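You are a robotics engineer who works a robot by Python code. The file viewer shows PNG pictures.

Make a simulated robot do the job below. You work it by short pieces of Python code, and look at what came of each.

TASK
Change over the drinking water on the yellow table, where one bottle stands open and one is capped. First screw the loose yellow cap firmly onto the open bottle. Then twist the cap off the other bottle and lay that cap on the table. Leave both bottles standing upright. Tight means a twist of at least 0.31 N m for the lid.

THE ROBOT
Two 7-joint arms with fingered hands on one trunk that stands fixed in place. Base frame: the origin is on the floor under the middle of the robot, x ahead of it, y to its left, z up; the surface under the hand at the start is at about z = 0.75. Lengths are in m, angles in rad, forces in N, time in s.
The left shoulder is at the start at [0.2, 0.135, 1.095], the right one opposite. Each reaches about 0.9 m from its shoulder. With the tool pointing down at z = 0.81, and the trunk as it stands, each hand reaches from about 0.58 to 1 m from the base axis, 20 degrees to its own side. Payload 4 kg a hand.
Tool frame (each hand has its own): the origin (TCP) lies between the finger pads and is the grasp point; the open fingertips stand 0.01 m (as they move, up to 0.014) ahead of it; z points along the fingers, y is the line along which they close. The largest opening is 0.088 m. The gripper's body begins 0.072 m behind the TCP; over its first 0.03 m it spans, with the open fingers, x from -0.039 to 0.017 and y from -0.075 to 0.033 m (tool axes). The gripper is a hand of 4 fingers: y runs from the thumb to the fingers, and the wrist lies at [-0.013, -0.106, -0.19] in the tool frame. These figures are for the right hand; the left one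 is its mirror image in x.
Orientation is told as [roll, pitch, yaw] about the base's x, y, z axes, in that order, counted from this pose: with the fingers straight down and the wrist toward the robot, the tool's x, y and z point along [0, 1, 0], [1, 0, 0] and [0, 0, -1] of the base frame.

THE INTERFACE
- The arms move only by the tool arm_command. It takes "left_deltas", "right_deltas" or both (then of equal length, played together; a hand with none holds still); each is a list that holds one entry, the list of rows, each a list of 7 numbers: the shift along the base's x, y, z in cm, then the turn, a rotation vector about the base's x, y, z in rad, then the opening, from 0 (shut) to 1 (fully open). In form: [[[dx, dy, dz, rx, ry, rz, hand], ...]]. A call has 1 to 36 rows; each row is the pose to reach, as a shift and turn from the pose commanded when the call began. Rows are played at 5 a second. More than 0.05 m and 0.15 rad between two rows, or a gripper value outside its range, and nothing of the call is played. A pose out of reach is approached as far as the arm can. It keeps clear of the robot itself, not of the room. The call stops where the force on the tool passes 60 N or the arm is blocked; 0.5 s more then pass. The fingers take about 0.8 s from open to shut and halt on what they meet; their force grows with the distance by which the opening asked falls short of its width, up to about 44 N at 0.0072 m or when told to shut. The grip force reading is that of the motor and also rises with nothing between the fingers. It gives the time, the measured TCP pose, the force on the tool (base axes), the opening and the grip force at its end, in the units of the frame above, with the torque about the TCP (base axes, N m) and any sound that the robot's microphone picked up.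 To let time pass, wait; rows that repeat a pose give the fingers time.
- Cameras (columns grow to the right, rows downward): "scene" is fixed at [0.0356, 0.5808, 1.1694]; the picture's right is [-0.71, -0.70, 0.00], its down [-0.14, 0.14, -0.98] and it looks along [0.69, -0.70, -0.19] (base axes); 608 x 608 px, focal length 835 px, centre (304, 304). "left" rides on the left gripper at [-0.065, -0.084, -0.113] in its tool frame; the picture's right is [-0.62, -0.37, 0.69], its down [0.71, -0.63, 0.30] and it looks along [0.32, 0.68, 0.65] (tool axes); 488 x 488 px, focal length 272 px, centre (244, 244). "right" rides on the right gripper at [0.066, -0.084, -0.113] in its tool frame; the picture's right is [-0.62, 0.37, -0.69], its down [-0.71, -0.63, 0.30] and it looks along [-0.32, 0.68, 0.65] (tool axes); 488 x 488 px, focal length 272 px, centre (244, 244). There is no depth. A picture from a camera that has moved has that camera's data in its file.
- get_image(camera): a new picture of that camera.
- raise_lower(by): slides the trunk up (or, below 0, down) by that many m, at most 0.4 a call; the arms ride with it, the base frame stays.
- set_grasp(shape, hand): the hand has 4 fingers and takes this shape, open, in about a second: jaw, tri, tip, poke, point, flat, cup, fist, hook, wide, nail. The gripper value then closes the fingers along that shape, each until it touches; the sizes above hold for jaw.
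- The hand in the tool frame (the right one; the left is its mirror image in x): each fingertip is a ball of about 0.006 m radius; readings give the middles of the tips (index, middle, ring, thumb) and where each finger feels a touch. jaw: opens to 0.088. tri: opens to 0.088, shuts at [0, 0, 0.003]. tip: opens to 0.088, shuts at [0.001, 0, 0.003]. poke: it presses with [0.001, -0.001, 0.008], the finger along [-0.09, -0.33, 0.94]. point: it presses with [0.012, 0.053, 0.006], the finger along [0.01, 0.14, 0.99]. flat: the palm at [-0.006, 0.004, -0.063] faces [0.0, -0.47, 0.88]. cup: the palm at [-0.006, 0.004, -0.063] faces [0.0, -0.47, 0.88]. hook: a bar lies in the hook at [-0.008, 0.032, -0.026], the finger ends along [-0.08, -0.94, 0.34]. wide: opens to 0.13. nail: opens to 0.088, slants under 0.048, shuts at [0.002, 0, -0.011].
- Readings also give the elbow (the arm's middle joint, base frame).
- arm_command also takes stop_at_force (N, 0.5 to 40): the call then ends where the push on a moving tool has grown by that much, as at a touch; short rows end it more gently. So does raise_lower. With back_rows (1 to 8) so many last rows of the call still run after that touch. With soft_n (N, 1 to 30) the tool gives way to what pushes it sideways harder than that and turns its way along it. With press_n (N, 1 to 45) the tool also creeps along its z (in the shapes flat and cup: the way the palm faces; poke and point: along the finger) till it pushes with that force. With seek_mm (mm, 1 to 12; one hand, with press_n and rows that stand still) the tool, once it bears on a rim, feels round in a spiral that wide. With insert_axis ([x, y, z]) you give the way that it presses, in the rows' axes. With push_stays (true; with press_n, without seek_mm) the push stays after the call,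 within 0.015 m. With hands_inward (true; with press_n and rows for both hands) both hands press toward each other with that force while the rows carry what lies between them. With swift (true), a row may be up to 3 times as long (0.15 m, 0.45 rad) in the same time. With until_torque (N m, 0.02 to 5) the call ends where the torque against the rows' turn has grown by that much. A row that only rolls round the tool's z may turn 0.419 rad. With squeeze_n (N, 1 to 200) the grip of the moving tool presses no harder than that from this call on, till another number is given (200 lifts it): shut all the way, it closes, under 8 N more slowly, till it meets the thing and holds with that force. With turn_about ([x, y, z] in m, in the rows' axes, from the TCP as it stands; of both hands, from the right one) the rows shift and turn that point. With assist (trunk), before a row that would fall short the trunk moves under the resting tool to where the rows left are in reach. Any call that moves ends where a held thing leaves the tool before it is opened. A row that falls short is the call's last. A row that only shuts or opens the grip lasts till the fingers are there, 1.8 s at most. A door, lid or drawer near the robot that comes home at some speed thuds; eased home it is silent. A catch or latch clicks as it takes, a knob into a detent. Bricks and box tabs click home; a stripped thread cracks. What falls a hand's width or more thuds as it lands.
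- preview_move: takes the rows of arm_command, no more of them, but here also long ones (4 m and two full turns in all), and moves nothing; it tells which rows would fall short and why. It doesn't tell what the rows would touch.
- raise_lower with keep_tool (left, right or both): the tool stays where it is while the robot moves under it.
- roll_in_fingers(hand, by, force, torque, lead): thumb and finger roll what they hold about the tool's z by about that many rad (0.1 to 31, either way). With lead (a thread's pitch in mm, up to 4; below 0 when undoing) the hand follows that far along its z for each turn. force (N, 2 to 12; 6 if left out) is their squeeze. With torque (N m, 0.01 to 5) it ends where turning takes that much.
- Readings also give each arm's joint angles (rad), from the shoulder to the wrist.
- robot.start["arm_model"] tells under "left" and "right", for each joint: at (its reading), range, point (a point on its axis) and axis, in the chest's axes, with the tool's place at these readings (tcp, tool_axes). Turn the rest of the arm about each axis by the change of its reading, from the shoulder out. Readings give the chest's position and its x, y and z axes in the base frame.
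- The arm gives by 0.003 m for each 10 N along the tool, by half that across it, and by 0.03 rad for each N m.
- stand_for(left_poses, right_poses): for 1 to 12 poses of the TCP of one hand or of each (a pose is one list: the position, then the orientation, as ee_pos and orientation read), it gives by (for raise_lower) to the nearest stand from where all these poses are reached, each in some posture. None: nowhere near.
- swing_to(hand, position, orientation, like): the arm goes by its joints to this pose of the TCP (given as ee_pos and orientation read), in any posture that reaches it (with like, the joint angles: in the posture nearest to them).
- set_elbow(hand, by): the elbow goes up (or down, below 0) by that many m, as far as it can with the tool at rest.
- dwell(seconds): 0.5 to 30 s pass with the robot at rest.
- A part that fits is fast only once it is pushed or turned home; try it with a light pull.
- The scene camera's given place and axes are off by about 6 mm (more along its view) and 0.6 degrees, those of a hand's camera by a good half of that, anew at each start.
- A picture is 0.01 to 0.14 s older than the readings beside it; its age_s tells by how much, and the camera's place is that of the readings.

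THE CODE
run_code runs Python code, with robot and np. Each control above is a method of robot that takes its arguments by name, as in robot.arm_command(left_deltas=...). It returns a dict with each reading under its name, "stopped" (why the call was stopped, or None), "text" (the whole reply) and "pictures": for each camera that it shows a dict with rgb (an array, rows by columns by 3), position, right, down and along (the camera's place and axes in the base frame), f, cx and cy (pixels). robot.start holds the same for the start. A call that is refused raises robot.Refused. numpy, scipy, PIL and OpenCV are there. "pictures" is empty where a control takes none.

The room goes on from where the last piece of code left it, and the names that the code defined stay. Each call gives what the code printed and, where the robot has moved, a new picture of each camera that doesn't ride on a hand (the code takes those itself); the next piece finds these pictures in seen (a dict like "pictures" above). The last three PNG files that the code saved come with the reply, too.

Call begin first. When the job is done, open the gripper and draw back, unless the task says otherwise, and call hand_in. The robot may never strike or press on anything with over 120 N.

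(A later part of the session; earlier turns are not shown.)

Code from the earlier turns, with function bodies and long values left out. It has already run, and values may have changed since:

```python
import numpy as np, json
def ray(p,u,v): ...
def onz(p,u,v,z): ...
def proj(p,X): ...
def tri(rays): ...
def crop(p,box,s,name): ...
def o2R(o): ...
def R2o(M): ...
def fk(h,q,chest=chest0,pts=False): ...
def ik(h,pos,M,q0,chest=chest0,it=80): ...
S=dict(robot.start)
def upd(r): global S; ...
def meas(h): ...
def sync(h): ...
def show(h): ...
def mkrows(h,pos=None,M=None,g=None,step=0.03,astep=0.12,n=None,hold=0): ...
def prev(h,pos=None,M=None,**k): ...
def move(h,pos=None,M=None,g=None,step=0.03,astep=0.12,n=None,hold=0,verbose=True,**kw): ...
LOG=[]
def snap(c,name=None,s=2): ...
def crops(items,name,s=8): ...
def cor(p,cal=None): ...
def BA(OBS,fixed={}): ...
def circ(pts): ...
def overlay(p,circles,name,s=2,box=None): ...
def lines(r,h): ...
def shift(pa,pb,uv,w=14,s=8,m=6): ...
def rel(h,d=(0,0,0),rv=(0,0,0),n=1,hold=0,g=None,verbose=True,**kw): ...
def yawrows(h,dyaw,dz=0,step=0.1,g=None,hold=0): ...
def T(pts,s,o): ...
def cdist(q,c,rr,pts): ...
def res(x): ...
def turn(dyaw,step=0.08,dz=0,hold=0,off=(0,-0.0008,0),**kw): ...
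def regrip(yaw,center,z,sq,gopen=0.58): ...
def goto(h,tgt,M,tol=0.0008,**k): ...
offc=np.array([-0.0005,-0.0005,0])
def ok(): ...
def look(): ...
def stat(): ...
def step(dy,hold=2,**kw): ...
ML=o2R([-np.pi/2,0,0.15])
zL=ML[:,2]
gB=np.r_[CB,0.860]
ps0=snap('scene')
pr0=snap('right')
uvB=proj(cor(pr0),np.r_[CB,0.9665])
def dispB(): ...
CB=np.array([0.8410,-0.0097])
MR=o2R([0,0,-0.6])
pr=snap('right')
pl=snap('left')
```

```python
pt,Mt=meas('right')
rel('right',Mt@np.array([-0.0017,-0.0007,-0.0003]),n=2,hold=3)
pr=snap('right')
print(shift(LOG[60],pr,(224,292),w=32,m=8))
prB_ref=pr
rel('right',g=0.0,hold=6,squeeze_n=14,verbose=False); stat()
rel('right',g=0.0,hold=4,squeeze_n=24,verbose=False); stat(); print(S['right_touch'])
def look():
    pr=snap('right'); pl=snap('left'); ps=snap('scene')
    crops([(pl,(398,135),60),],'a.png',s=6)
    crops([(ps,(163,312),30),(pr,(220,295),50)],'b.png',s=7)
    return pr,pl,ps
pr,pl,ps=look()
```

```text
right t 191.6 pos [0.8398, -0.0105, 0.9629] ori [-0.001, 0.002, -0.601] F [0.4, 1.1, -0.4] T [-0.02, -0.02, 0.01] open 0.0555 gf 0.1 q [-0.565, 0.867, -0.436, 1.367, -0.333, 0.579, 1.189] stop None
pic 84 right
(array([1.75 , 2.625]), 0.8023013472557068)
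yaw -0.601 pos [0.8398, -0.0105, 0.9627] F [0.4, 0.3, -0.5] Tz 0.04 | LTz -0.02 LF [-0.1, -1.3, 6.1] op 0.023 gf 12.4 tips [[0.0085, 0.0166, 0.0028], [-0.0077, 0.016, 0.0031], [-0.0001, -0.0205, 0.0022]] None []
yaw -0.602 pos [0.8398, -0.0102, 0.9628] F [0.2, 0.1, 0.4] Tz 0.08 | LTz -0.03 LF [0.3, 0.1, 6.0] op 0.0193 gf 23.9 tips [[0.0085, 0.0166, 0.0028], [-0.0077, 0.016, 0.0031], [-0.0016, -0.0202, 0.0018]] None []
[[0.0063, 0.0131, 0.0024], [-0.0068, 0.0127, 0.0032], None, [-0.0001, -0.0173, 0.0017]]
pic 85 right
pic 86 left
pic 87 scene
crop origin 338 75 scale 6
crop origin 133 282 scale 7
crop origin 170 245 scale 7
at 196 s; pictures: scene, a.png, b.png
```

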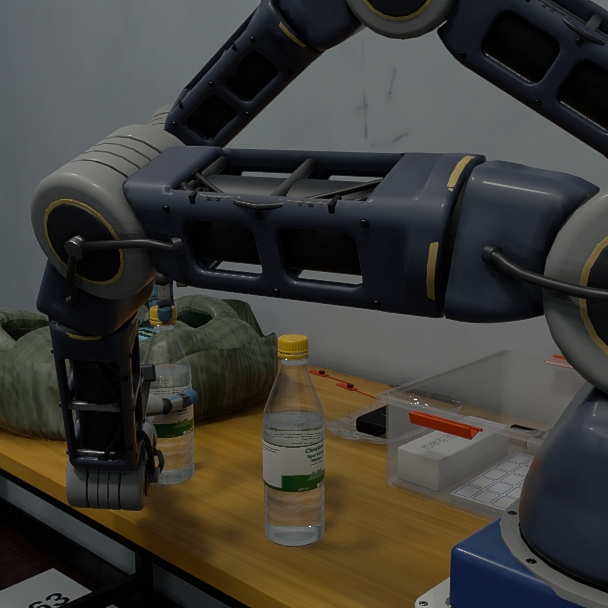

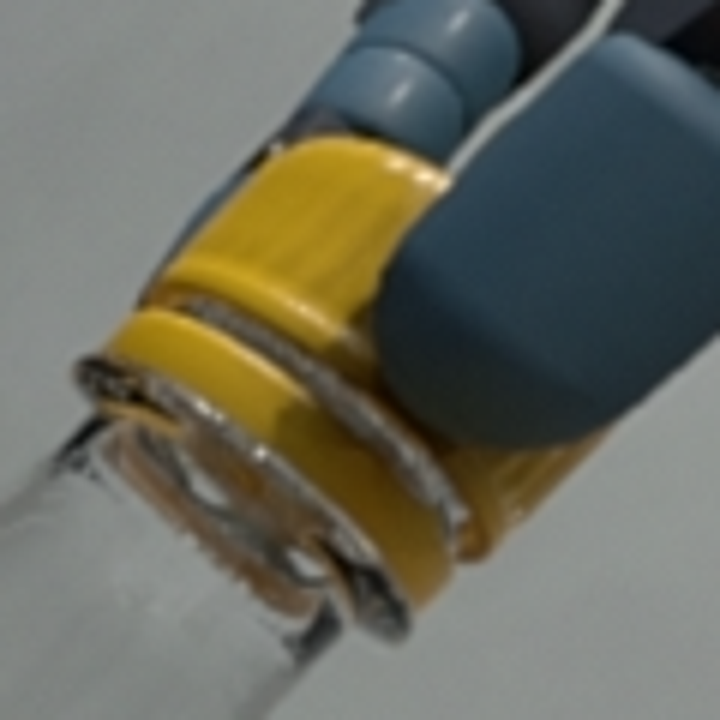

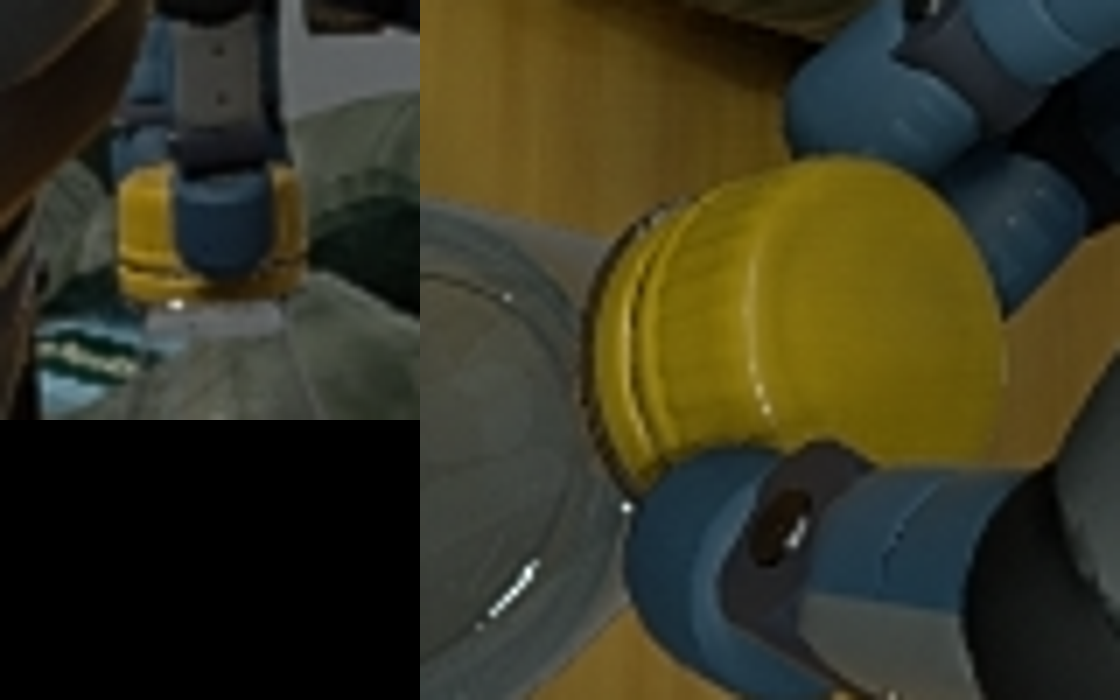

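```python
def ok():
    F=np.array(S['right_contact_force']); return np.linalg.norm(F[:2])<5.5 and S['right_opening']>0.017 and not S['stopped']
peak=0
for i in range(12):
    if not ok(): break
    step(0.06,hold=1)
    tq=-(S['right_torque'][2]-S['left_torque'][2])/2; peak=max(peak,tq)
    if peak>0.2 and tq<0.6*peak and tq<0.22:
        rel('right',g=0.0,hold=2,squeeze_n=16,verbose=False); stat(); break
    if tq>0.65: break
pr,pl,ps=look()
```

```text
yaw -0.539 pos [0.8404, -0.0106, 0.9635] F [1.5, -0.1, 0.2] Tz 0.0 | LTz -0.02 LF [-0.4, -1.3, 5.1] op 0.0193 gf 17.0 tips [[0.0082, 0.0167, 0.0038], [-0.0077, 0.016, 0.0031], [0.0012, -0.0203, 0.0033]] None []
yaw -0.477 pos [0.8402, -0.0109, 0.9636] F [1.2, -0.3, -0.6] Tz -0.04 | LTz 0.04 LF [-0.8, -0.5, 5.4] op 0.0205 gf 17.0 tips [[0.0074, 0.0167, 0.0039], [-0.0068, 0.0148, 0.0028], [0.002, -0.0209, 0.002]] None []
yaw -0.422 pos [0.8389, -0.0101, 0.9627] F [0.8, -1.0, 0.8] Tz -0.17 | LTz 0.14 LF [0.0, -0.3, 6.6] op 0.0193 gf 24.1 tips [[0.0088, 0.016, 0.0032], [-0.0068, 0.0148, 0.0028], [0.002, -0.0199, 0.0029]] None []
yaw -0.368 pos [0.8384, -0.0099, 0.9629] F [-1.1, -0.7, -0.4] Tz -0.18 | LTz 0.22 LF [0.5, -0.2, 6.0] op 0.0193 gf 24.0 tips [[0.0088, 0.016, 0.0032], [-0.0068, 0.0148, 0.0028], [0.0034, -0.0207, 0.0025]] None []
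yaw -0.306 pos [0.8385, -0.0098, 0.9628] F [-0.4, -1.1, 0.2] Tz -0.31 | LTz 0.26 LF [0.4, -1.6, 5.9] op 0.0194 gf 24.1 tips [[0.0088, 0.016, 0.0032], [-0.0068, 0.0148, 0.0028], [0.0045, -0.02, 0.0022]] None []
yaw -0.249 pos [0.8398, -0.0099, 0.9632] F [-1.0, -1.0, 0.5] Tz -0.42 | LTz 0.38 LF [2.2, -0.7, 5.6] op 0.0193 gf 23.8 tips [[0.0088, 0.016, 0.0032], [-0.0078, 0.0152, 0.0029], [0.0027, -0.0203, 0.0017]] None []
yaw -0.192 pos [0.8397, -0.01, 0.963] F [1.1, 0.1, -0.2] Tz -0.43 | LTz 0.4 LF [-0.1, -2.1, 5.9] op 0.0193 gf 23.9 tips [[0.0088, 0.016, 0.0032], [-0.0078, 0.0152, 0.0029], [0.0027, -0.0203, 0.0017]] None []
yaw -0.120 pos [0.8417, -0.0101, 0.9645] F [7.6, -0.5, -2.2] Tz -0.02 | LTz 0.1 LF [-10.9, 1.8, 9.2] op 0.0079 gf 23.6 tips [[0.0071, 0.0075, 0.0019], [-0.005, 0.0075, 0.0015], [-0.0078, 0.0035, -0.006]] None []
yaw -0.120 pos [0.8424, -0.011, 0.9671] F [8.1, -1.0, 0.4] Tz -0.03 | LTz 0.11 LF [-12.8, 1.0, 10.5] op 0.0 gf 17.0 tips [[0.0068, 0.0043, 0.004], [-0.0041, 0.0068, 0.0036], [-0.0074, 0.0038, -0.0027]] None []
pic 88 right
pic 89 left
pic 90 scene
crop origin 338 75 scale 6
crop origin 133 282 scale 7
crop origin 170 245 scale 7
at 205 s; pictures: scene, a.png, b.png
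```

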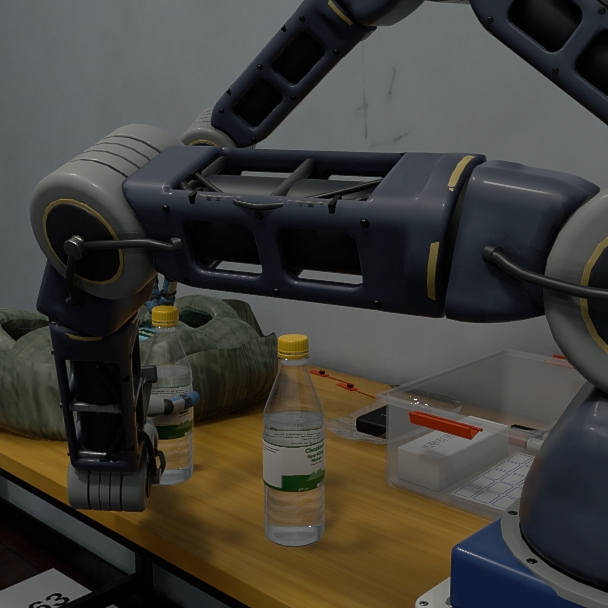

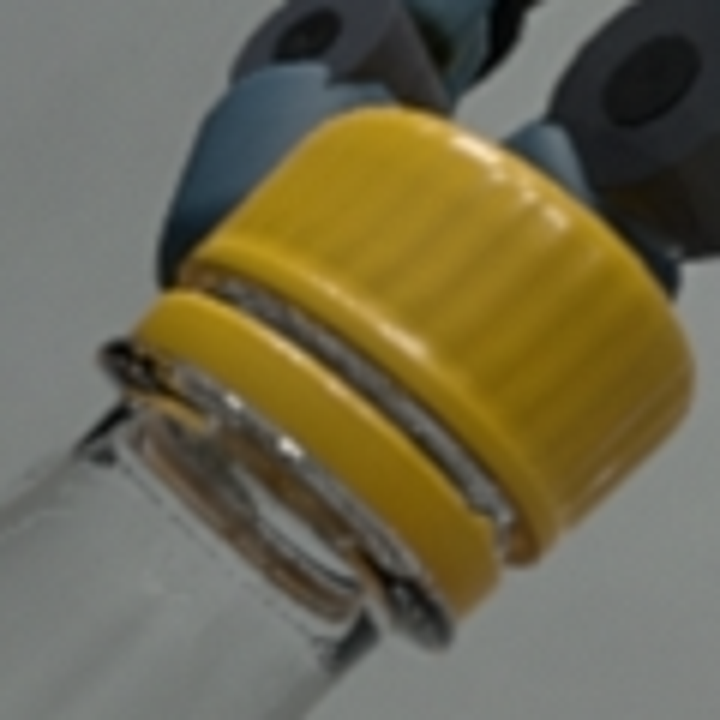

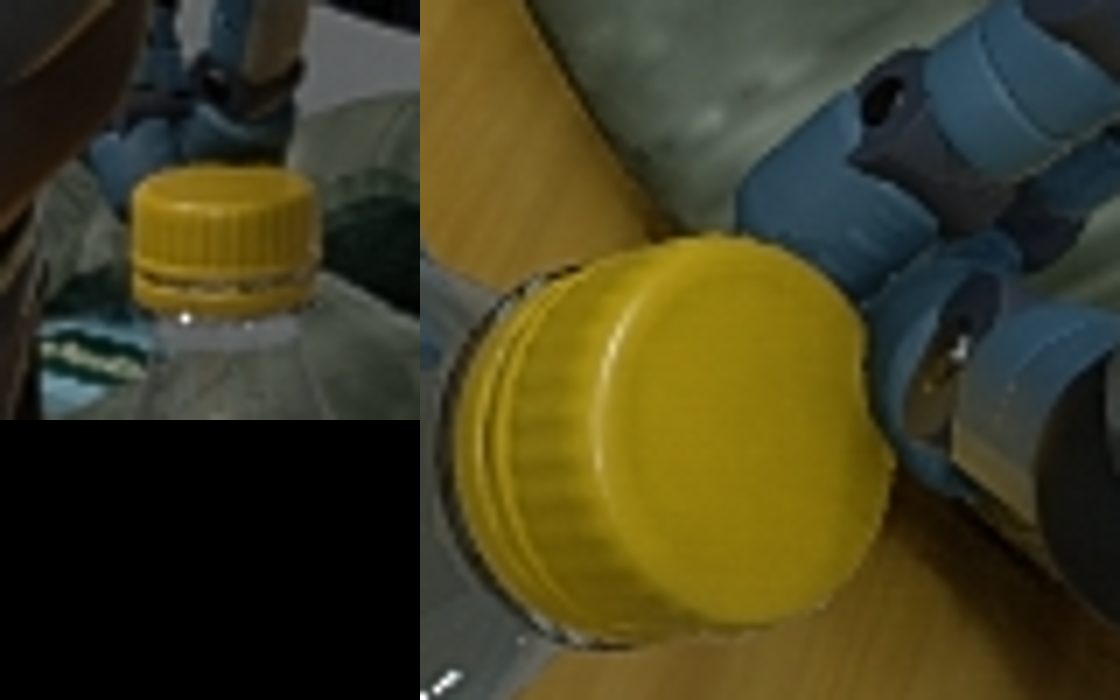

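```python
F=np.array(S['right_contact_force']); dv=F*[1,1,0]; dv/=np.linalg.norm(dv)
rel('right',dv*0.010+[0,0,0.002],n=4,hold=1)
rel('right',(0,0,0.03),n=4)
rel('right',g=0.62,hold=3)
show('left'); print(S['left_fingertips'])
pl=snap('left','a.png'); pr=snap('right','b.png'); ps=snap('scene')
print(shift(ps0,ps,(163,315),w=14))
```

```text
right t 205.6 pos [0.8479, -0.0117, 0.9675] ori [0.0, -0.004, -0.118] F [4.2, 1.2, -1.5] T [-0.04, -0.03, -0.01] open 0.0 gf 16.1 q [-0.307, 0.777, -0.129, 1.463, -0.414, 0.314, 0.717] stop stopped in row 4 (right hand): the held thing left the tool; the commanded pose is now the measured one
right t 207.5 pos [0.8468, -0.0129, 0.9951] ori [0.0, -0.001, -0.119] F [-0.5, 0.9, -0.1] T [0.0, -0.03, -0.01] open 0.0 gf 15.9 q [-0.284, 0.733, -0.096, 1.443, -0.4, 0.38, 0.679] stop None
right t 209.3 pos [0.8469, -0.0129, 0.9951] ori [0.0, -0.003, -0.119] F [-0.4, 0.0, 0.1] T [-0.01, -0.01, 0.02] open 0.0554 gf 0.1 q [-0.284, 0.733, -0.096, 1.443, -0.4, 0.38, 0.681] stop None
left t 209.3 pos [0.8388, -0.0126, 0.8579] ori [-1.572, -0.006, 0.152] F [1.4, -0.6, -0.5] T [0.0, -0.07, -0.01] open 0.0441 gf 27.2 q [0.328, 1.414, 0.412, 1.435, 2.025, 1.077, -1.499] stop None
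[[-0.0042, 0.0287, 0.0031], [0.0094, 0.0296, 0.003], [0.0233, 0.032, 0.0], [-0.0014, -0.0334, 0.002]]
pic 91 left
pic 92 right
pic 93 scene
(array([-1.875,  1.   ]), 0.9939765930175781)
at 209 s; pictures: scene, a.png, b.png
```

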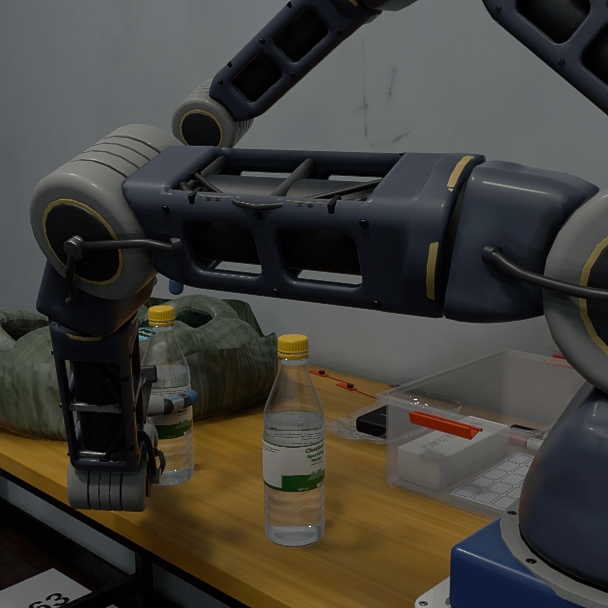

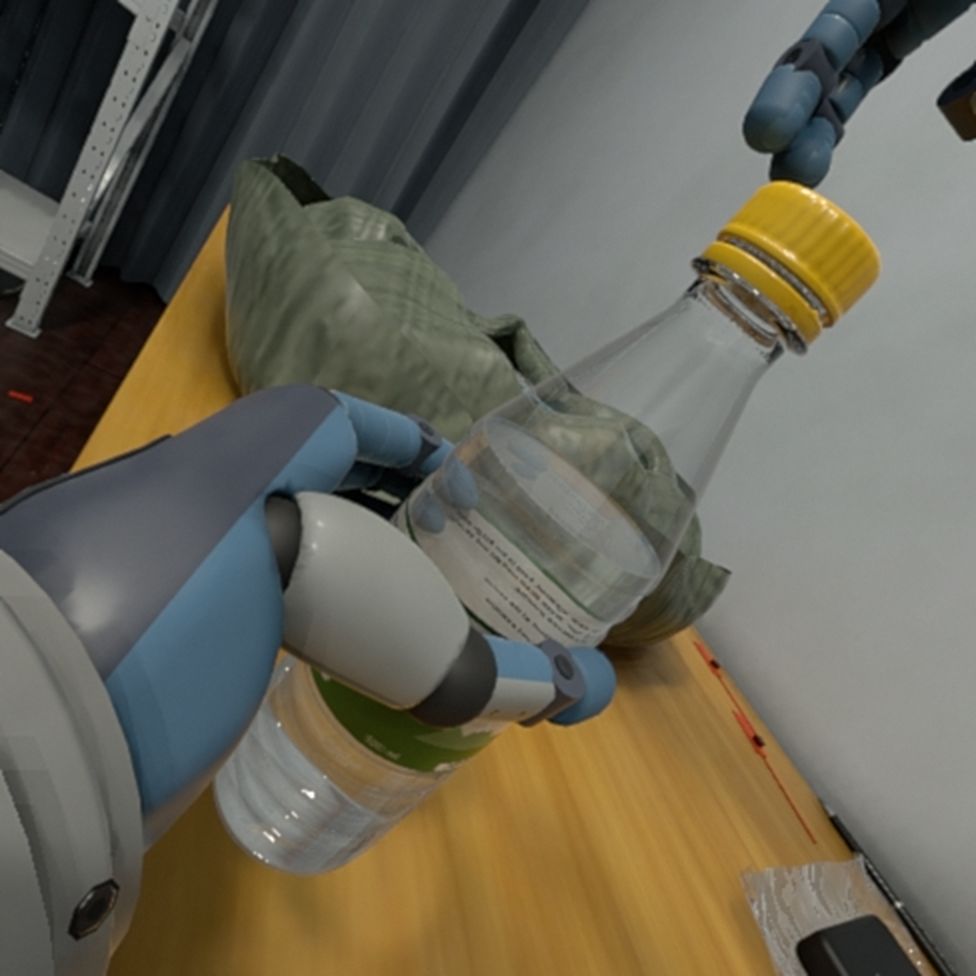

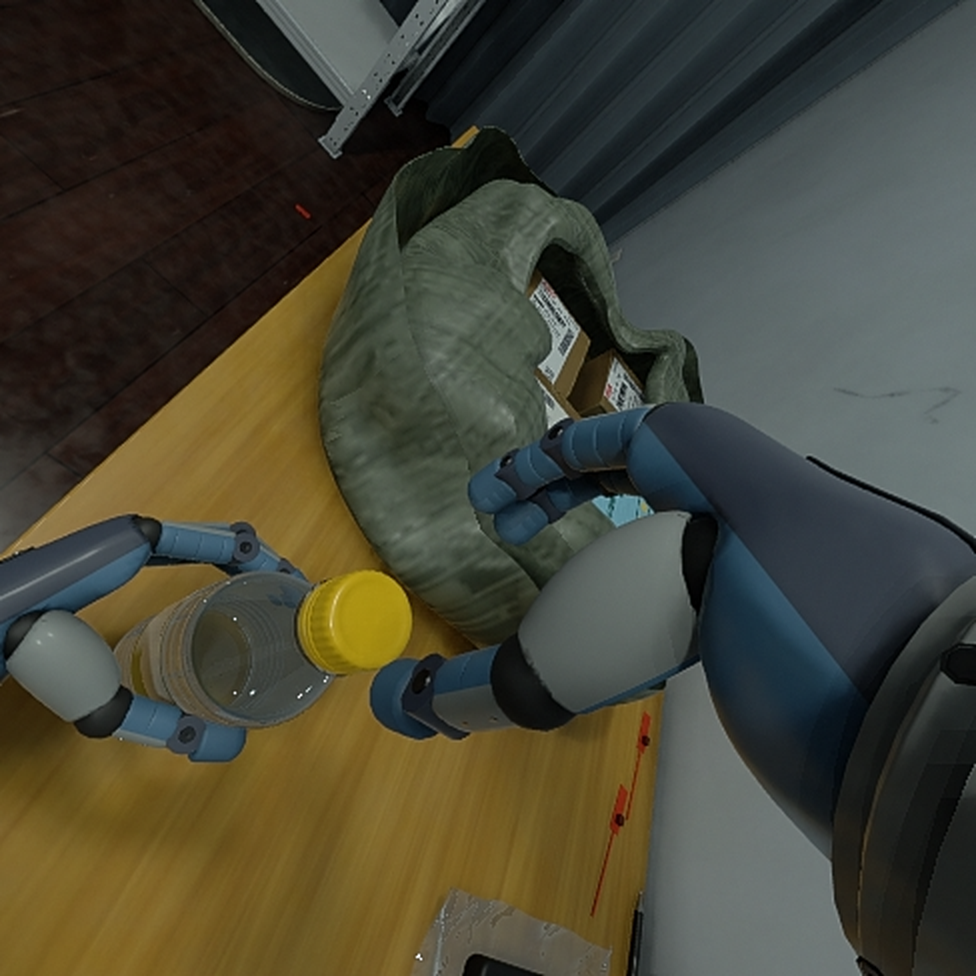

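```python
rel('left',g=0.0,hold=3,squeeze_n=8,verbose=False)
rel('left',g=0.0,hold=3,squeeze_n=2,verbose=False)
rel('left',g=0.74,hold=3,verbose=False)
rel('left',g=0.92,hold=3)
sync('right'); MR=o2R([0,0,-0.6])
move('right',np.r_[0.839,-0.007,0.995],MR,astep=0.08,hold=3)
pr0=snap('right'); ps0b=snap('scene')
s1,c1=shift(ps0,ps0b,(163,315),w=14); print(s1,c1)
crops([(pr0,(198,298),35)],'a.png',s=10)
```

```text
left t 214.5 pos [0.8386, -0.0125, 0.8579] ori [-1.574, -0.004, 0.151] F [-0.7, -0.7, 0.1] T [-0.03, 0.0, -0.01] open 0.0839 gf 0.1 q [0.328, 1.414, 0.414, 1.436, 2.026, 1.077, -1.499] stop None
right t 216.6 pos [0.8387, -0.0053, 0.9936] ori [0.0, 0.0, -0.595] F [-0.3, 0.9, -0.7] T [-0.02, 0.01, -0.01] open 0.0554 gf 0.1 q [-0.559, 0.815, -0.41, 1.351, -0.353, 0.639, 1.171] stop None
pic 94 right
pic 95 scene
[-1.75  0.75] 0.9622859954833984
crop origin 163 263 scale 10
at 217 s; pictures: scene, a.png
```

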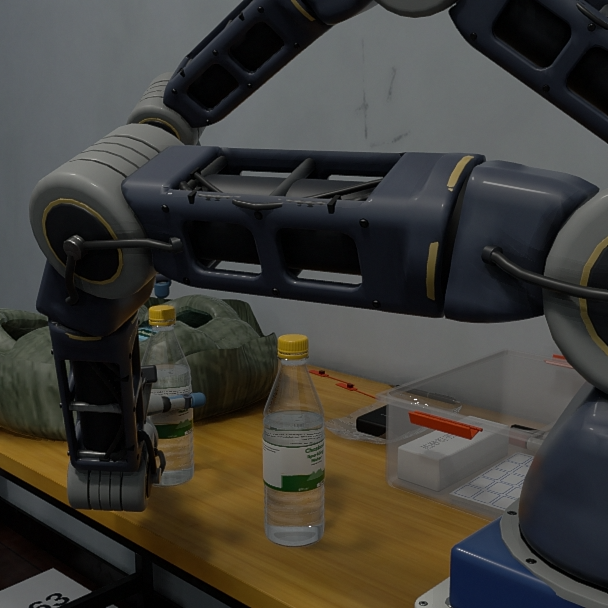

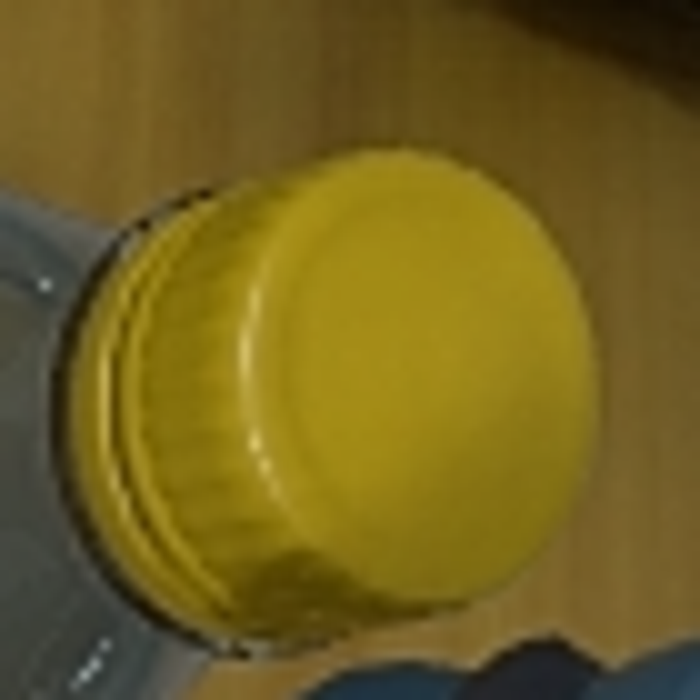

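```python
ps0=ps0b
uvB=np.array([163+415/10,263+376/10])
XB=onz(cor(pr0),*uvB,0.9668); print(XB)
print(tri([ray(cor(pr0),*uvB),ray(cor(ps0),138+203/8-1.75,290+138/8+0.75)]))
CB=XB[:2].copy()
gB=np.r_[CB,0.860]
goto('left',gB+0.0005*zL-0.0008*ML[:,1],ML,step=0.004,stop_at_force=2.5,tol=0.001)
rel('left',g=0.83,hold=2,verbose=False)
r=rel('left',g=0.0,squeeze_n=4,hold=6); print(S['left_fingertips'],S['left_touch'])
r=rel('left',g=0.0,squeeze_n=14,hold=4,verbose=False)
r=rel('left',(0,0,-0.002),n=2,hold=2,verbose=False)
r=rel('left',g=0.0,squeeze_n=36,hold=6,verbose=False)
r=rel('left',(0,0,-0.002),n=2,hold=4); lines(r,'left')
d=dispB(); pl=snap('left','a.png')
```

```text
[ 0.838  -0.0072  0.9668]
(array([ 0.8381, -0.0055,  0.9676]), [np.float64(0.0010037580312899405), np.float64(0.0010037580312900114)])
left t 218.5 pos [0.8365, -0.0077, 0.8601] ori [-1.567, 0.005, 0.151] F [-0.3, 0.2, -0.1] T [-0.01, 0.01, 0.02] open 0.0839 gf 0.1 q [0.337, 1.4, 0.408, 1.454, 2.021, 1.073, -1.494] stop None
left t 222.4 pos [0.8365, -0.008, 0.8601] ori [-1.567, 0.005, 0.149] F [0.7, 0.1, -0.6] T [0.02, 0.02, -0.04] open 0.0575 gf 3.8 q [0.337, 1.4, 0.408, 1.454, 2.021, 1.073, -1.494] stop None
[[-0.0059, 0.036, 0.0029], [0.0085, 0.0376, 0.0036], [0.0229, 0.0382, -0.0003], [-0.0008, -0.0344, 0.0014]] [[-0.0048, 0.0331, 0.001], [0.0091, 0.0321, 0.0014], [0.0225, 0.0336, 0.0014], [0.0008, -0.03, -0.0007]]
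left t 227.2 pos [0.8369, -0.0101, 0.8595] ori [-1.567, -0.005, 0.15] F [-1.4, -0.5, 7.8] T [0.04, -0.15, 0.0] open 0.043 gf 35.7 q [0.335, 1.407, 0.408, 1.445, 2.021, 1.08, -1.499] stop None
['left_ee_pos: [0.8369, -0.0101, 0.8595]', 'left_orientation: [-1.567, -0.005, 0.15]', 'left_contact_force: [-1.4, -0.5, 7.8]', 'left_mean force: [-0.56, -0.5, 6.93]', 'left_torque: [0.04, -0.15, 0.0]', 'left_opening: 0.043', 'left_grasp_force: 35.7', 'left_shape: jaw', 'left_fingertips: [[-0.0051, 0.0347, 0.0032], [0.009, 0.034, 0.003], [0.0233, 0.0345, 0.0006], [-0.0022, -0.0293, 0.0024]]', 'left_touch: [[-0.0053, 0.0323, 0.0004], [0.0089, 0.0309, 0.0025], [0.0229, 0.0319, -0.0012], [-0.0006, -0.0272, -0.0015]]', 'left_joint angles: [0.335, 1.407, 0.408, 1.445, 2.021, 1.08, -1.499]', 'left_elbow: [0.5479, 0.2398, 1.1205]', "left joints allow a turn about the tool's z of: [1.222, -2.269]", 'trunk travel left (down, up): [-0.548, 0.222]']
pic 96 right
pic 97 scene
scene shift [-1.25  -0.125] 0.9945942759513855 right shift [-0.875 -1.875] 0.9843506217002869 disp [0.0011 0.0006 0.    ]
pic 98 left
at 227 s; pictures: scene, a.png
```

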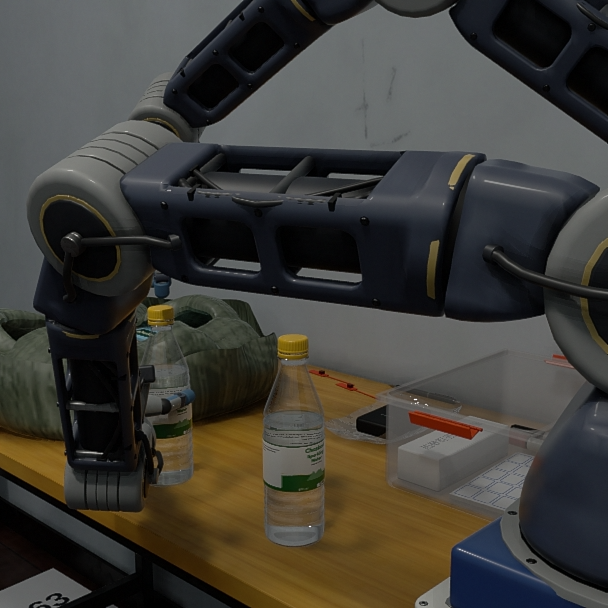

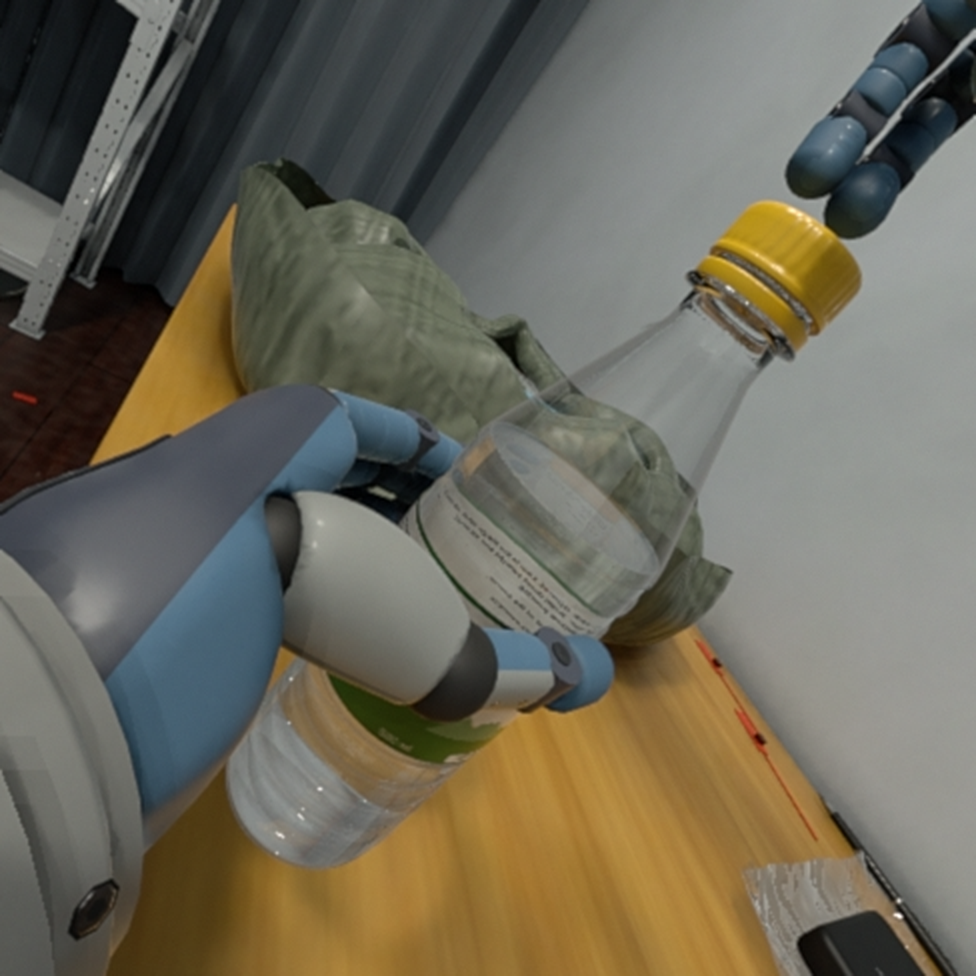

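```python
rel('left',(0,0,-0.001),n=1,hold=2)
goto('right',np.array([0.8380,-0.0069,0.9632]),MR,step=0.006,stop_at_force=3)
pr=snap('right'); print(shift(prB_ref,pr,(226,294),w=32,m=8),shift(LOG[60],pr,(224,292),w=32,m=8))
crops([(prB_ref,(225,292),45),(pr,(225,292),45)],'a.png',s=7)
```

```text
left t 228.1 pos [0.8372, -0.0103, 0.8592] ori [-1.571, -0.006, 0.15] F [-0.3, -0.6, 10.9] T [0.04, -0.13, -0.01] open 0.0432 gf 35.8 q [0.333, 1.41, 0.408, 1.442, 2.021, 1.08, -1.499] stop None
right t 230.1 pos [0.838, -0.0072, 0.963] ori [-0.002, 0.001, -0.605] F [-0.2, -0.3, 0.2] T [0.03, 0.02, -0.03] open 0.0554 gf 0.1 q [-0.567, 0.862, -0.426, 1.372, -0.353, 0.583, 1.21] stop None
pic 99 right
(array([-0.625, -2.   ]), 0.9874810576438904) (array([1.125, 0.375]), 0.7998327016830444)
crop origin 180 247 scale 7
crop origin 180 247 scale 7
at 230 s; pictures: scene, a.png
```

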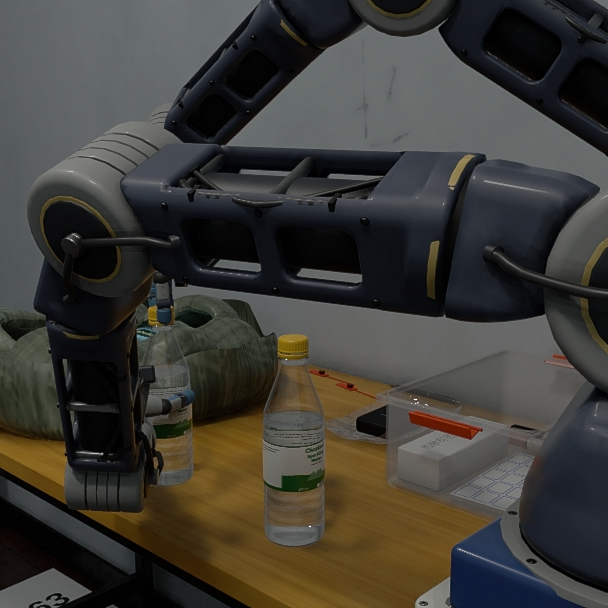

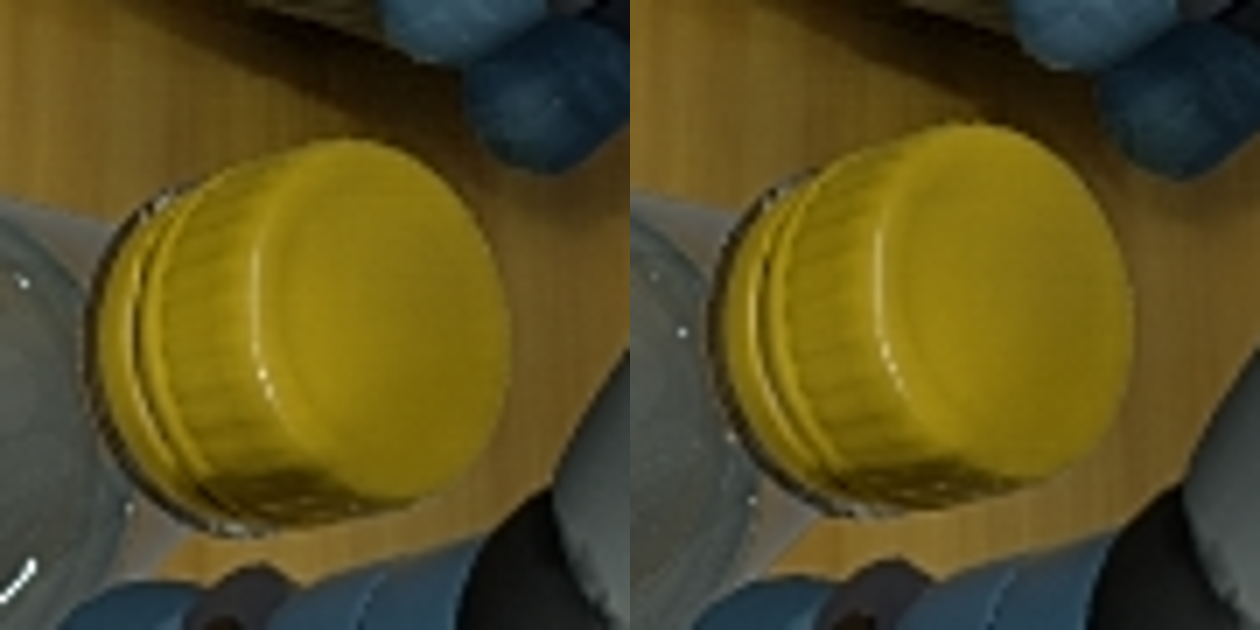

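```python
pt,Mt=meas('right')
rel('right',Mt@np.array([0.0011,0.0003,0]),n=1,hold=2,verbose=False)
rel('right',g=0.0,hold=6,squeeze_n=14,verbose=False); stat()
rel('right',g=0.0,hold=3,squeeze_n=24,verbose=False); stat()
def ok():
    F=np.array(S['right_contact_force']); return np.linalg.norm(F[:2])<5.5 and S['right_opening']>0.014 and not S['stopped']
peak=0; sq=24
for i in range(14):
    if not ok(): break
    step(0.05,hold=1,squeeze_n=sq)
    tq=-(S['right_torque'][2]-S['left_torque'][2])/2; peak=max(peak,tq)
    sq=float(np.clip((tq+0.09)/0.0125,24 if peak<0.25 else 16,44))
    print('   tq %.2f next sq %.0f'%(tq,sq))
    if tq>0.40: break
pr,pl,ps=look()
```

```text
yaw -0.605 pos [0.8396, -0.0077, 0.9639] F [-0.3, 0.4, 0.0] Tz 0.03 | LTz 0.01 LF [-0.3, -0.6, 9.5] op 0.0242 gf 9.5 tips [[0.0064, 0.0165, 0.0028], [-0.0082, 0.0168, 0.0025], [0.0, -0.0213, 0.0021]] None []
yaw -0.605 pos [0.8395, -0.0078, 0.9639] F [-0.7, -1.0, -0.4] Tz 0.03 | LTz 0.0 LF [-0.3, 0.3, 10.0] op 0.0212 gf 16.3 tips [[0.0064, 0.0165, 0.0028], [-0.0084, 0.0159, 0.0028], [-0.0002, -0.0198, 0.0032]] None []
yaw -0.558 pos [0.8399, -0.0075, 0.9643] F [0.3, -0.2, 0.1] Tz -0.02 | LTz 0.04 LF [-2.0, -0.4, 9.9] op 0.0213 gf 17.0 tips [[0.0064, 0.0165, 0.0028], [-0.0084, 0.0159, 0.0028], [0.0008, -0.0202, 0.0028]] None []
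   tq 0.03 next sq 24
yaw -0.508 pos [0.8398, -0.0071, 0.9661] F [-0.5, -0.4, -2.1] Tz 0.02 | LTz 0.0 LF [-1.0, 0.1, 10.5] op 0.0208 gf 23.8 tips [[0.0064, 0.0165, 0.0028], [-0.0071, 0.016, 0.0029], [0.0008, -0.0202, 0.0028]] None []
   tq -0.01 next sq 24
yaw -0.463 pos [0.8397, -0.0075, 0.9659] F [0.1, -0.3, -0.4] Tz -0.12 | LTz 0.13 LF [-0.1, -0.5, 10.1] op 0.0199 gf 23.8 tips [[0.0074, 0.0169, 0.0039], [-0.0093, 0.0157, 0.0031], [0.0014, -0.0193, 0.0023]] None []
   tq 0.12 next sq 24
yaw -0.410 pos [0.8398, -0.0071, 0.9658] F [0.9, -1.4, -0.2] Tz -0.17 | LTz 0.16 LF [-1.4, 1.0, 9.9] op 0.0199 gf 23.3 tips [[0.0081, 0.0175, 0.0032], [-0.0093, 0.0157, 0.0031], [0.0017, -0.019, 0.0024]] None []
   tq 0.17 next sq 24
yaw -0.361 pos [0.8395, -0.0068, 0.9658] F [1.4, -0.9, -1.6] Tz -0.18 | LTz 0.18 LF [-1.8, -0.5, 10.4] op 0.0199 gf 24.4 tips [[0.0081, 0.0175, 0.0032], [-0.0093, 0.0157, 0.0031], [0.0017, -0.019, 0.0024]] None []
   tq 0.18 next sq 24
yaw -0.313 pos [0.8398, -0.0074, 0.9662] F [-0.1, -0.6, -3.8] Tz -0.31 | LTz 0.33 LF [-3.0, -0.7, 11.0] op 0.019 gf 24.3 tips [[0.0081, 0.0175, 0.0032], [-0.0065, 0.0148, 0.0028], [0.0028, -0.0191, 0.0038]] None []
   tq 0.32 next sq 33
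yaw -0.266 pos [0.8399, -0.0074, 0.9657] F [-1.3, 0.2, -3.6] Tz -0.34 | LTz 0.3 LF [-0.1, -1.7, 10.0] op 0.018 gf 32.4 tips [[0.0105, 0.016, 0.0037], [-0.0116, 0.0129, 0.0025], [0.0005, -0.0169, 0.0021]] None []
   tq 0.32 next sq 33
yaw -0.225 pos [0.8395, -0.0075, 0.9657] F [1.4, 0.5, -5.3] Tz -0.4 | LTz 0.36 LF [-0.5, -1.9, 10.4] op 0.0179 gf 33.1 tips [[0.0105, 0.016, 0.0037], [-0.0116, 0.0129, 0.0025], [0.0025, -0.0188, 0.0018]] None []
   tq 0.38 next sq 38
yaw -0.171 pos [0.84, -0.0083, 0.9641] F [0.1, -2.1, -2.0] Tz -0.49 | LTz 0.43 LF [-1.3, -0.9, 10.4] op 0.0177 gf 37.5 tips [[0.0068, 0.0164, 0.0025], [-0.0107, 0.0141, 0.0038], [0.0016, -0.0187, 0.002]] None []
   tq 0.46 next sq 44
pic 100 right
pic 101 left
pic 102 scene
crop origin 338 75 scale 6
crop origin 133 282 scale 7
crop origin 170 245 scale 7
at 243 s; pictures: scene, a.png, b.png
```

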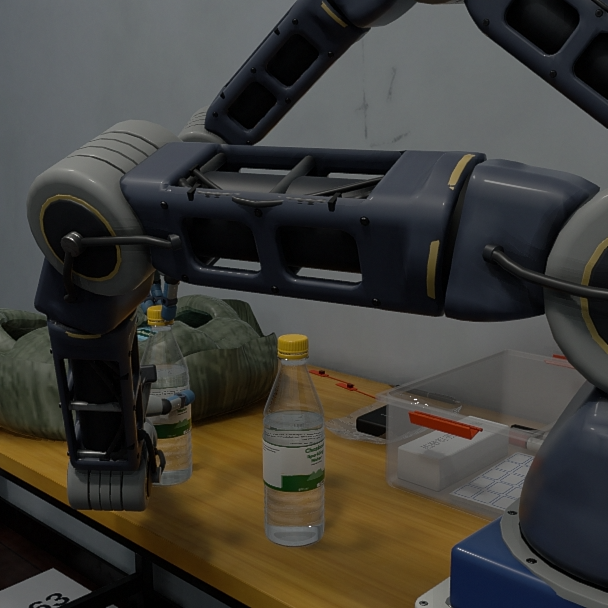

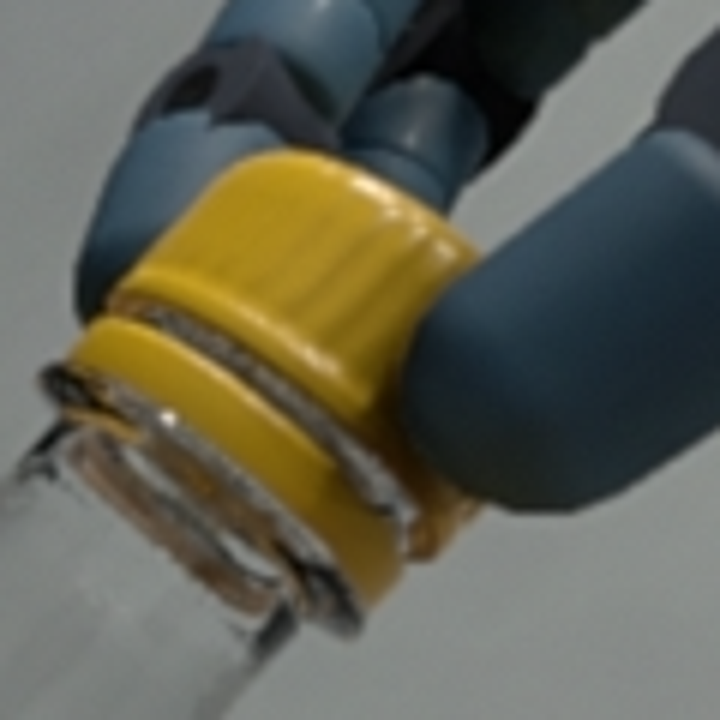

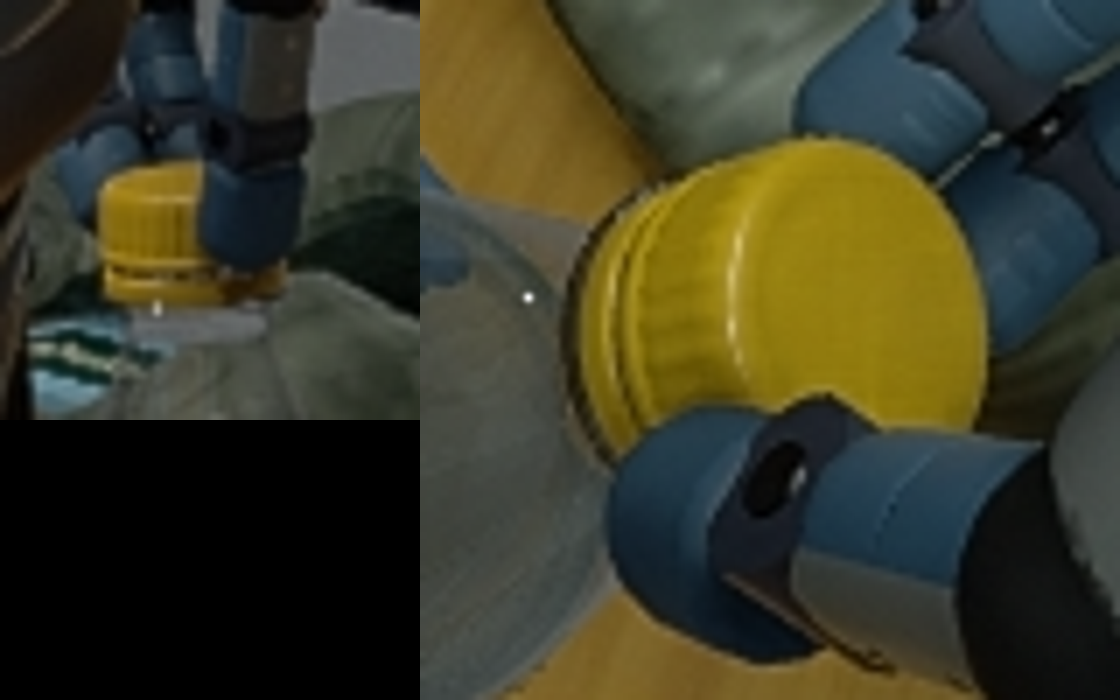

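```python
sq=42
for i in range(8):
    if not ok(): break
    step(0.05,hold=1,squeeze_n=sq)
    tq=-(S['right_torque'][2]-S['left_torque'][2])/2; peak=max(peak,tq)
    sq=float(np.clip((tq+0.06)/0.0125,15,44))
    print('   tq %.2f next sq %.0f'%(tq,sq))
    if tq>0.68: break
    if tq<0.2:
        rel('right',g=0.0,hold=2,squeeze_n=16,verbose=False); stat(); break
pr,pl,ps=look()
```

```text
yaw -0.119 pos [0.84, -0.0083, 0.9637] F [-0.1, -2.3, -1.6] Tz -0.57 | LTz 0.55 LF [-0.4, -1.0, 11.0] op 0.0168 gf 42.3 tips [[0.0068, 0.0164, 0.0025], [-0.0089, 0.0137, 0.0033], [0.0028, -0.0189, 0.0023]] None []
   tq 0.56 next sq 44
yaw -0.074 pos [0.8401, -0.0075, 0.9636] F [1.4, -1.8, -1.2] Tz -0.6 | LTz 0.59 LF [-0.4, -1.6, 11.0] op 0.0159 gf 44.0 tips [[0.0079, 0.0177, 0.0027], [-0.0089, 0.0137, 0.0033], [0.0038, -0.018, 0.0016]] None []
   tq 0.59 next sq 44
yaw -0.009 pos [0.845, -0.0071, 0.9715] F [5.3, -0.4, 1.7] Tz -0.02 | LTz 0.07 LF [-4.6, -0.4, 3.3] op 0.0031 gf 33.9 tips [[0.0057, -0.005, -0.0033], [-0.0067, 0.005, 0.0021], [-0.0088, 0.0143, -0.0104]] stopped in row 3 (right hand): the held thing left the tool; the commanded pose is now the measured one []
   tq 0.05 next sq 15
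yaw -0.009 pos [0.8451, -0.0065, 0.9721] F [3.6, -0.4, 3.2] Tz -0.01 | LTz 0.04 LF [-1.7, 0.4, 3.3] op 0.0022 gf 16.7 tips [[0.0049, -0.0037, -0.0013], [-0.0065, 0.0048, 0.0032], [-0.0101, 0.0116, -0.0083]] None []
pic 103 right
pic 104 left
pic 105 scene
crop origin 338 75 scale 6
crop origin 133 282 scale 7
crop origin 170 245 scale 7
at 247 s; pictures: scene, a.png, b.png
```

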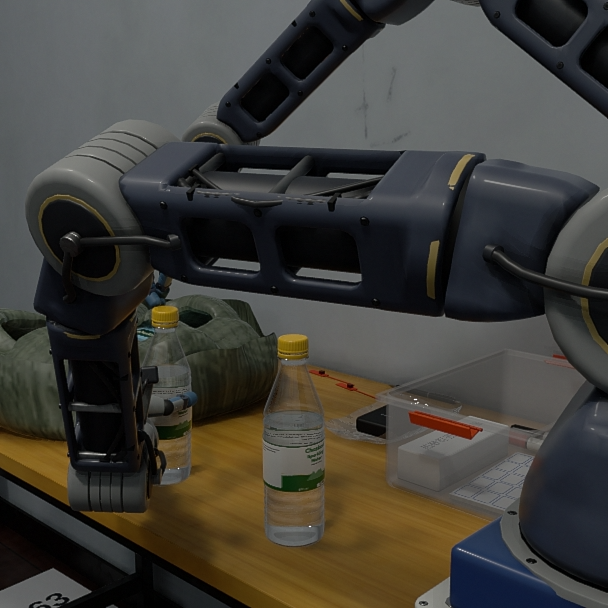

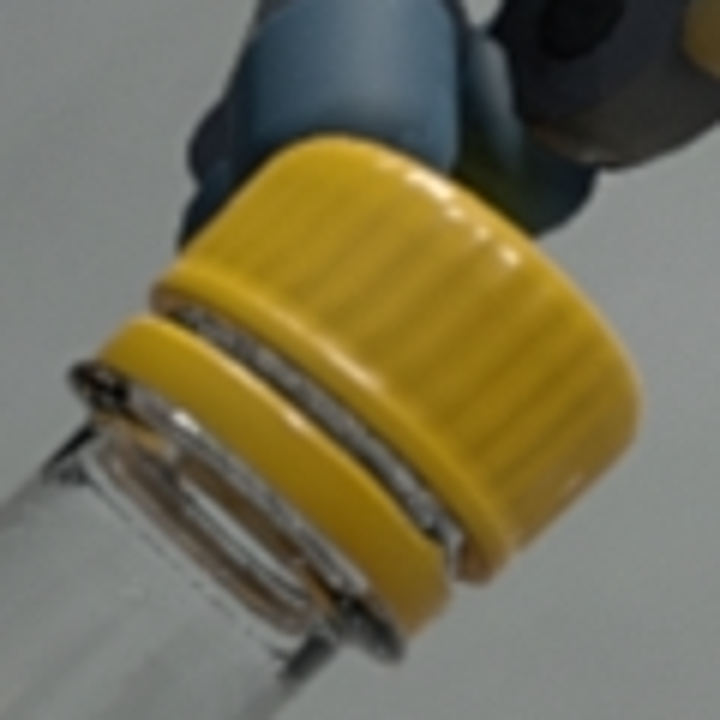

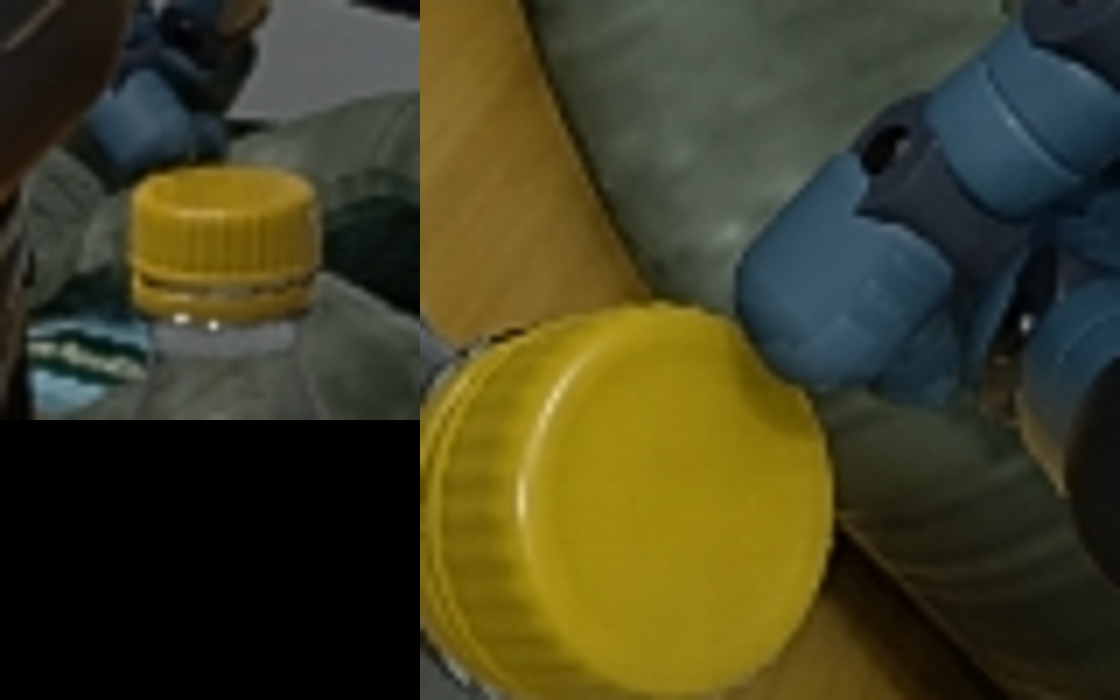

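```python
rel('right',(0.004,0,0.006),n=2,hold=1)
rel('right',(0,0,0.022),n=3)
rel('right',g=0.62,hold=3)
show('left'); print(S['left_fingertips'])
pl=snap('left','a.png'); ps=snap('scene')
print(shift(ps0,ps,(162,315),w=14))
crops([(LOG[81],(395,135),55),(LOG[98],(388,138),55),(pl,(390,138),55)],'b.png',s=5)
```

```text
right t 248.9 pos [0.8473, -0.0066, 0.9736] ori [0.0, -0.008, -0.012] F [0.0, -0.1, 0.2] T [-0.02, 0.01, 0.04] open 0.0001 gf 15.8 q [-0.225, 0.756, -0.017, 1.471, -0.442, 0.298, 0.609] stop None
right t 249.9 pos [0.8481, -0.0061, 0.9946] ori [0.0, -0.008, -0.012] F [0.9, -0.2, -0.3] T [0.01, -0.04, 0.0] open 0.0001 gf 16.4 q [-0.206, 0.728, 0.01, 1.45, -0.429, 0.349, 0.581] stop None
right t 251.6 pos [0.848, -0.0062, 0.9943] ori [0.0, -0.008, -0.012] F [-0.8, 0.0, 0.1] T [0.02, 0.0, 0.01] open 0.0527 gf 0.0 q [-0.206, 0.728, 0.01, 1.45, -0.429, 0.349, 0.583] stop None
left t 251.6 pos [0.8338, -0.0081, 0.8607] ori [-1.572, -0.006, 0.155] F [1.0, -0.5, 0.8] T [0.05, 0.05, -0.02] open 0.042 gf 36.3 q [0.339, 1.403, 0.412, 1.461, 2.03, 1.086, -1.515] stop None
[[-0.0046, 0.0311, 0.0031], [0.0087, 0.0328, 0.0033], [0.0235, 0.0352, -0.0002], [0.0013, -0.0302, 0.0018]]
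pic 106 left
pic 107 scene
(array([0.5, 1. ]), 0.9536921381950378)
crop origin 340 80 scale 5
crop origin 333 83 scale 5
crop origin 335 83 scale 5
at 252 s; pictures: scene, a.png, b.png
```

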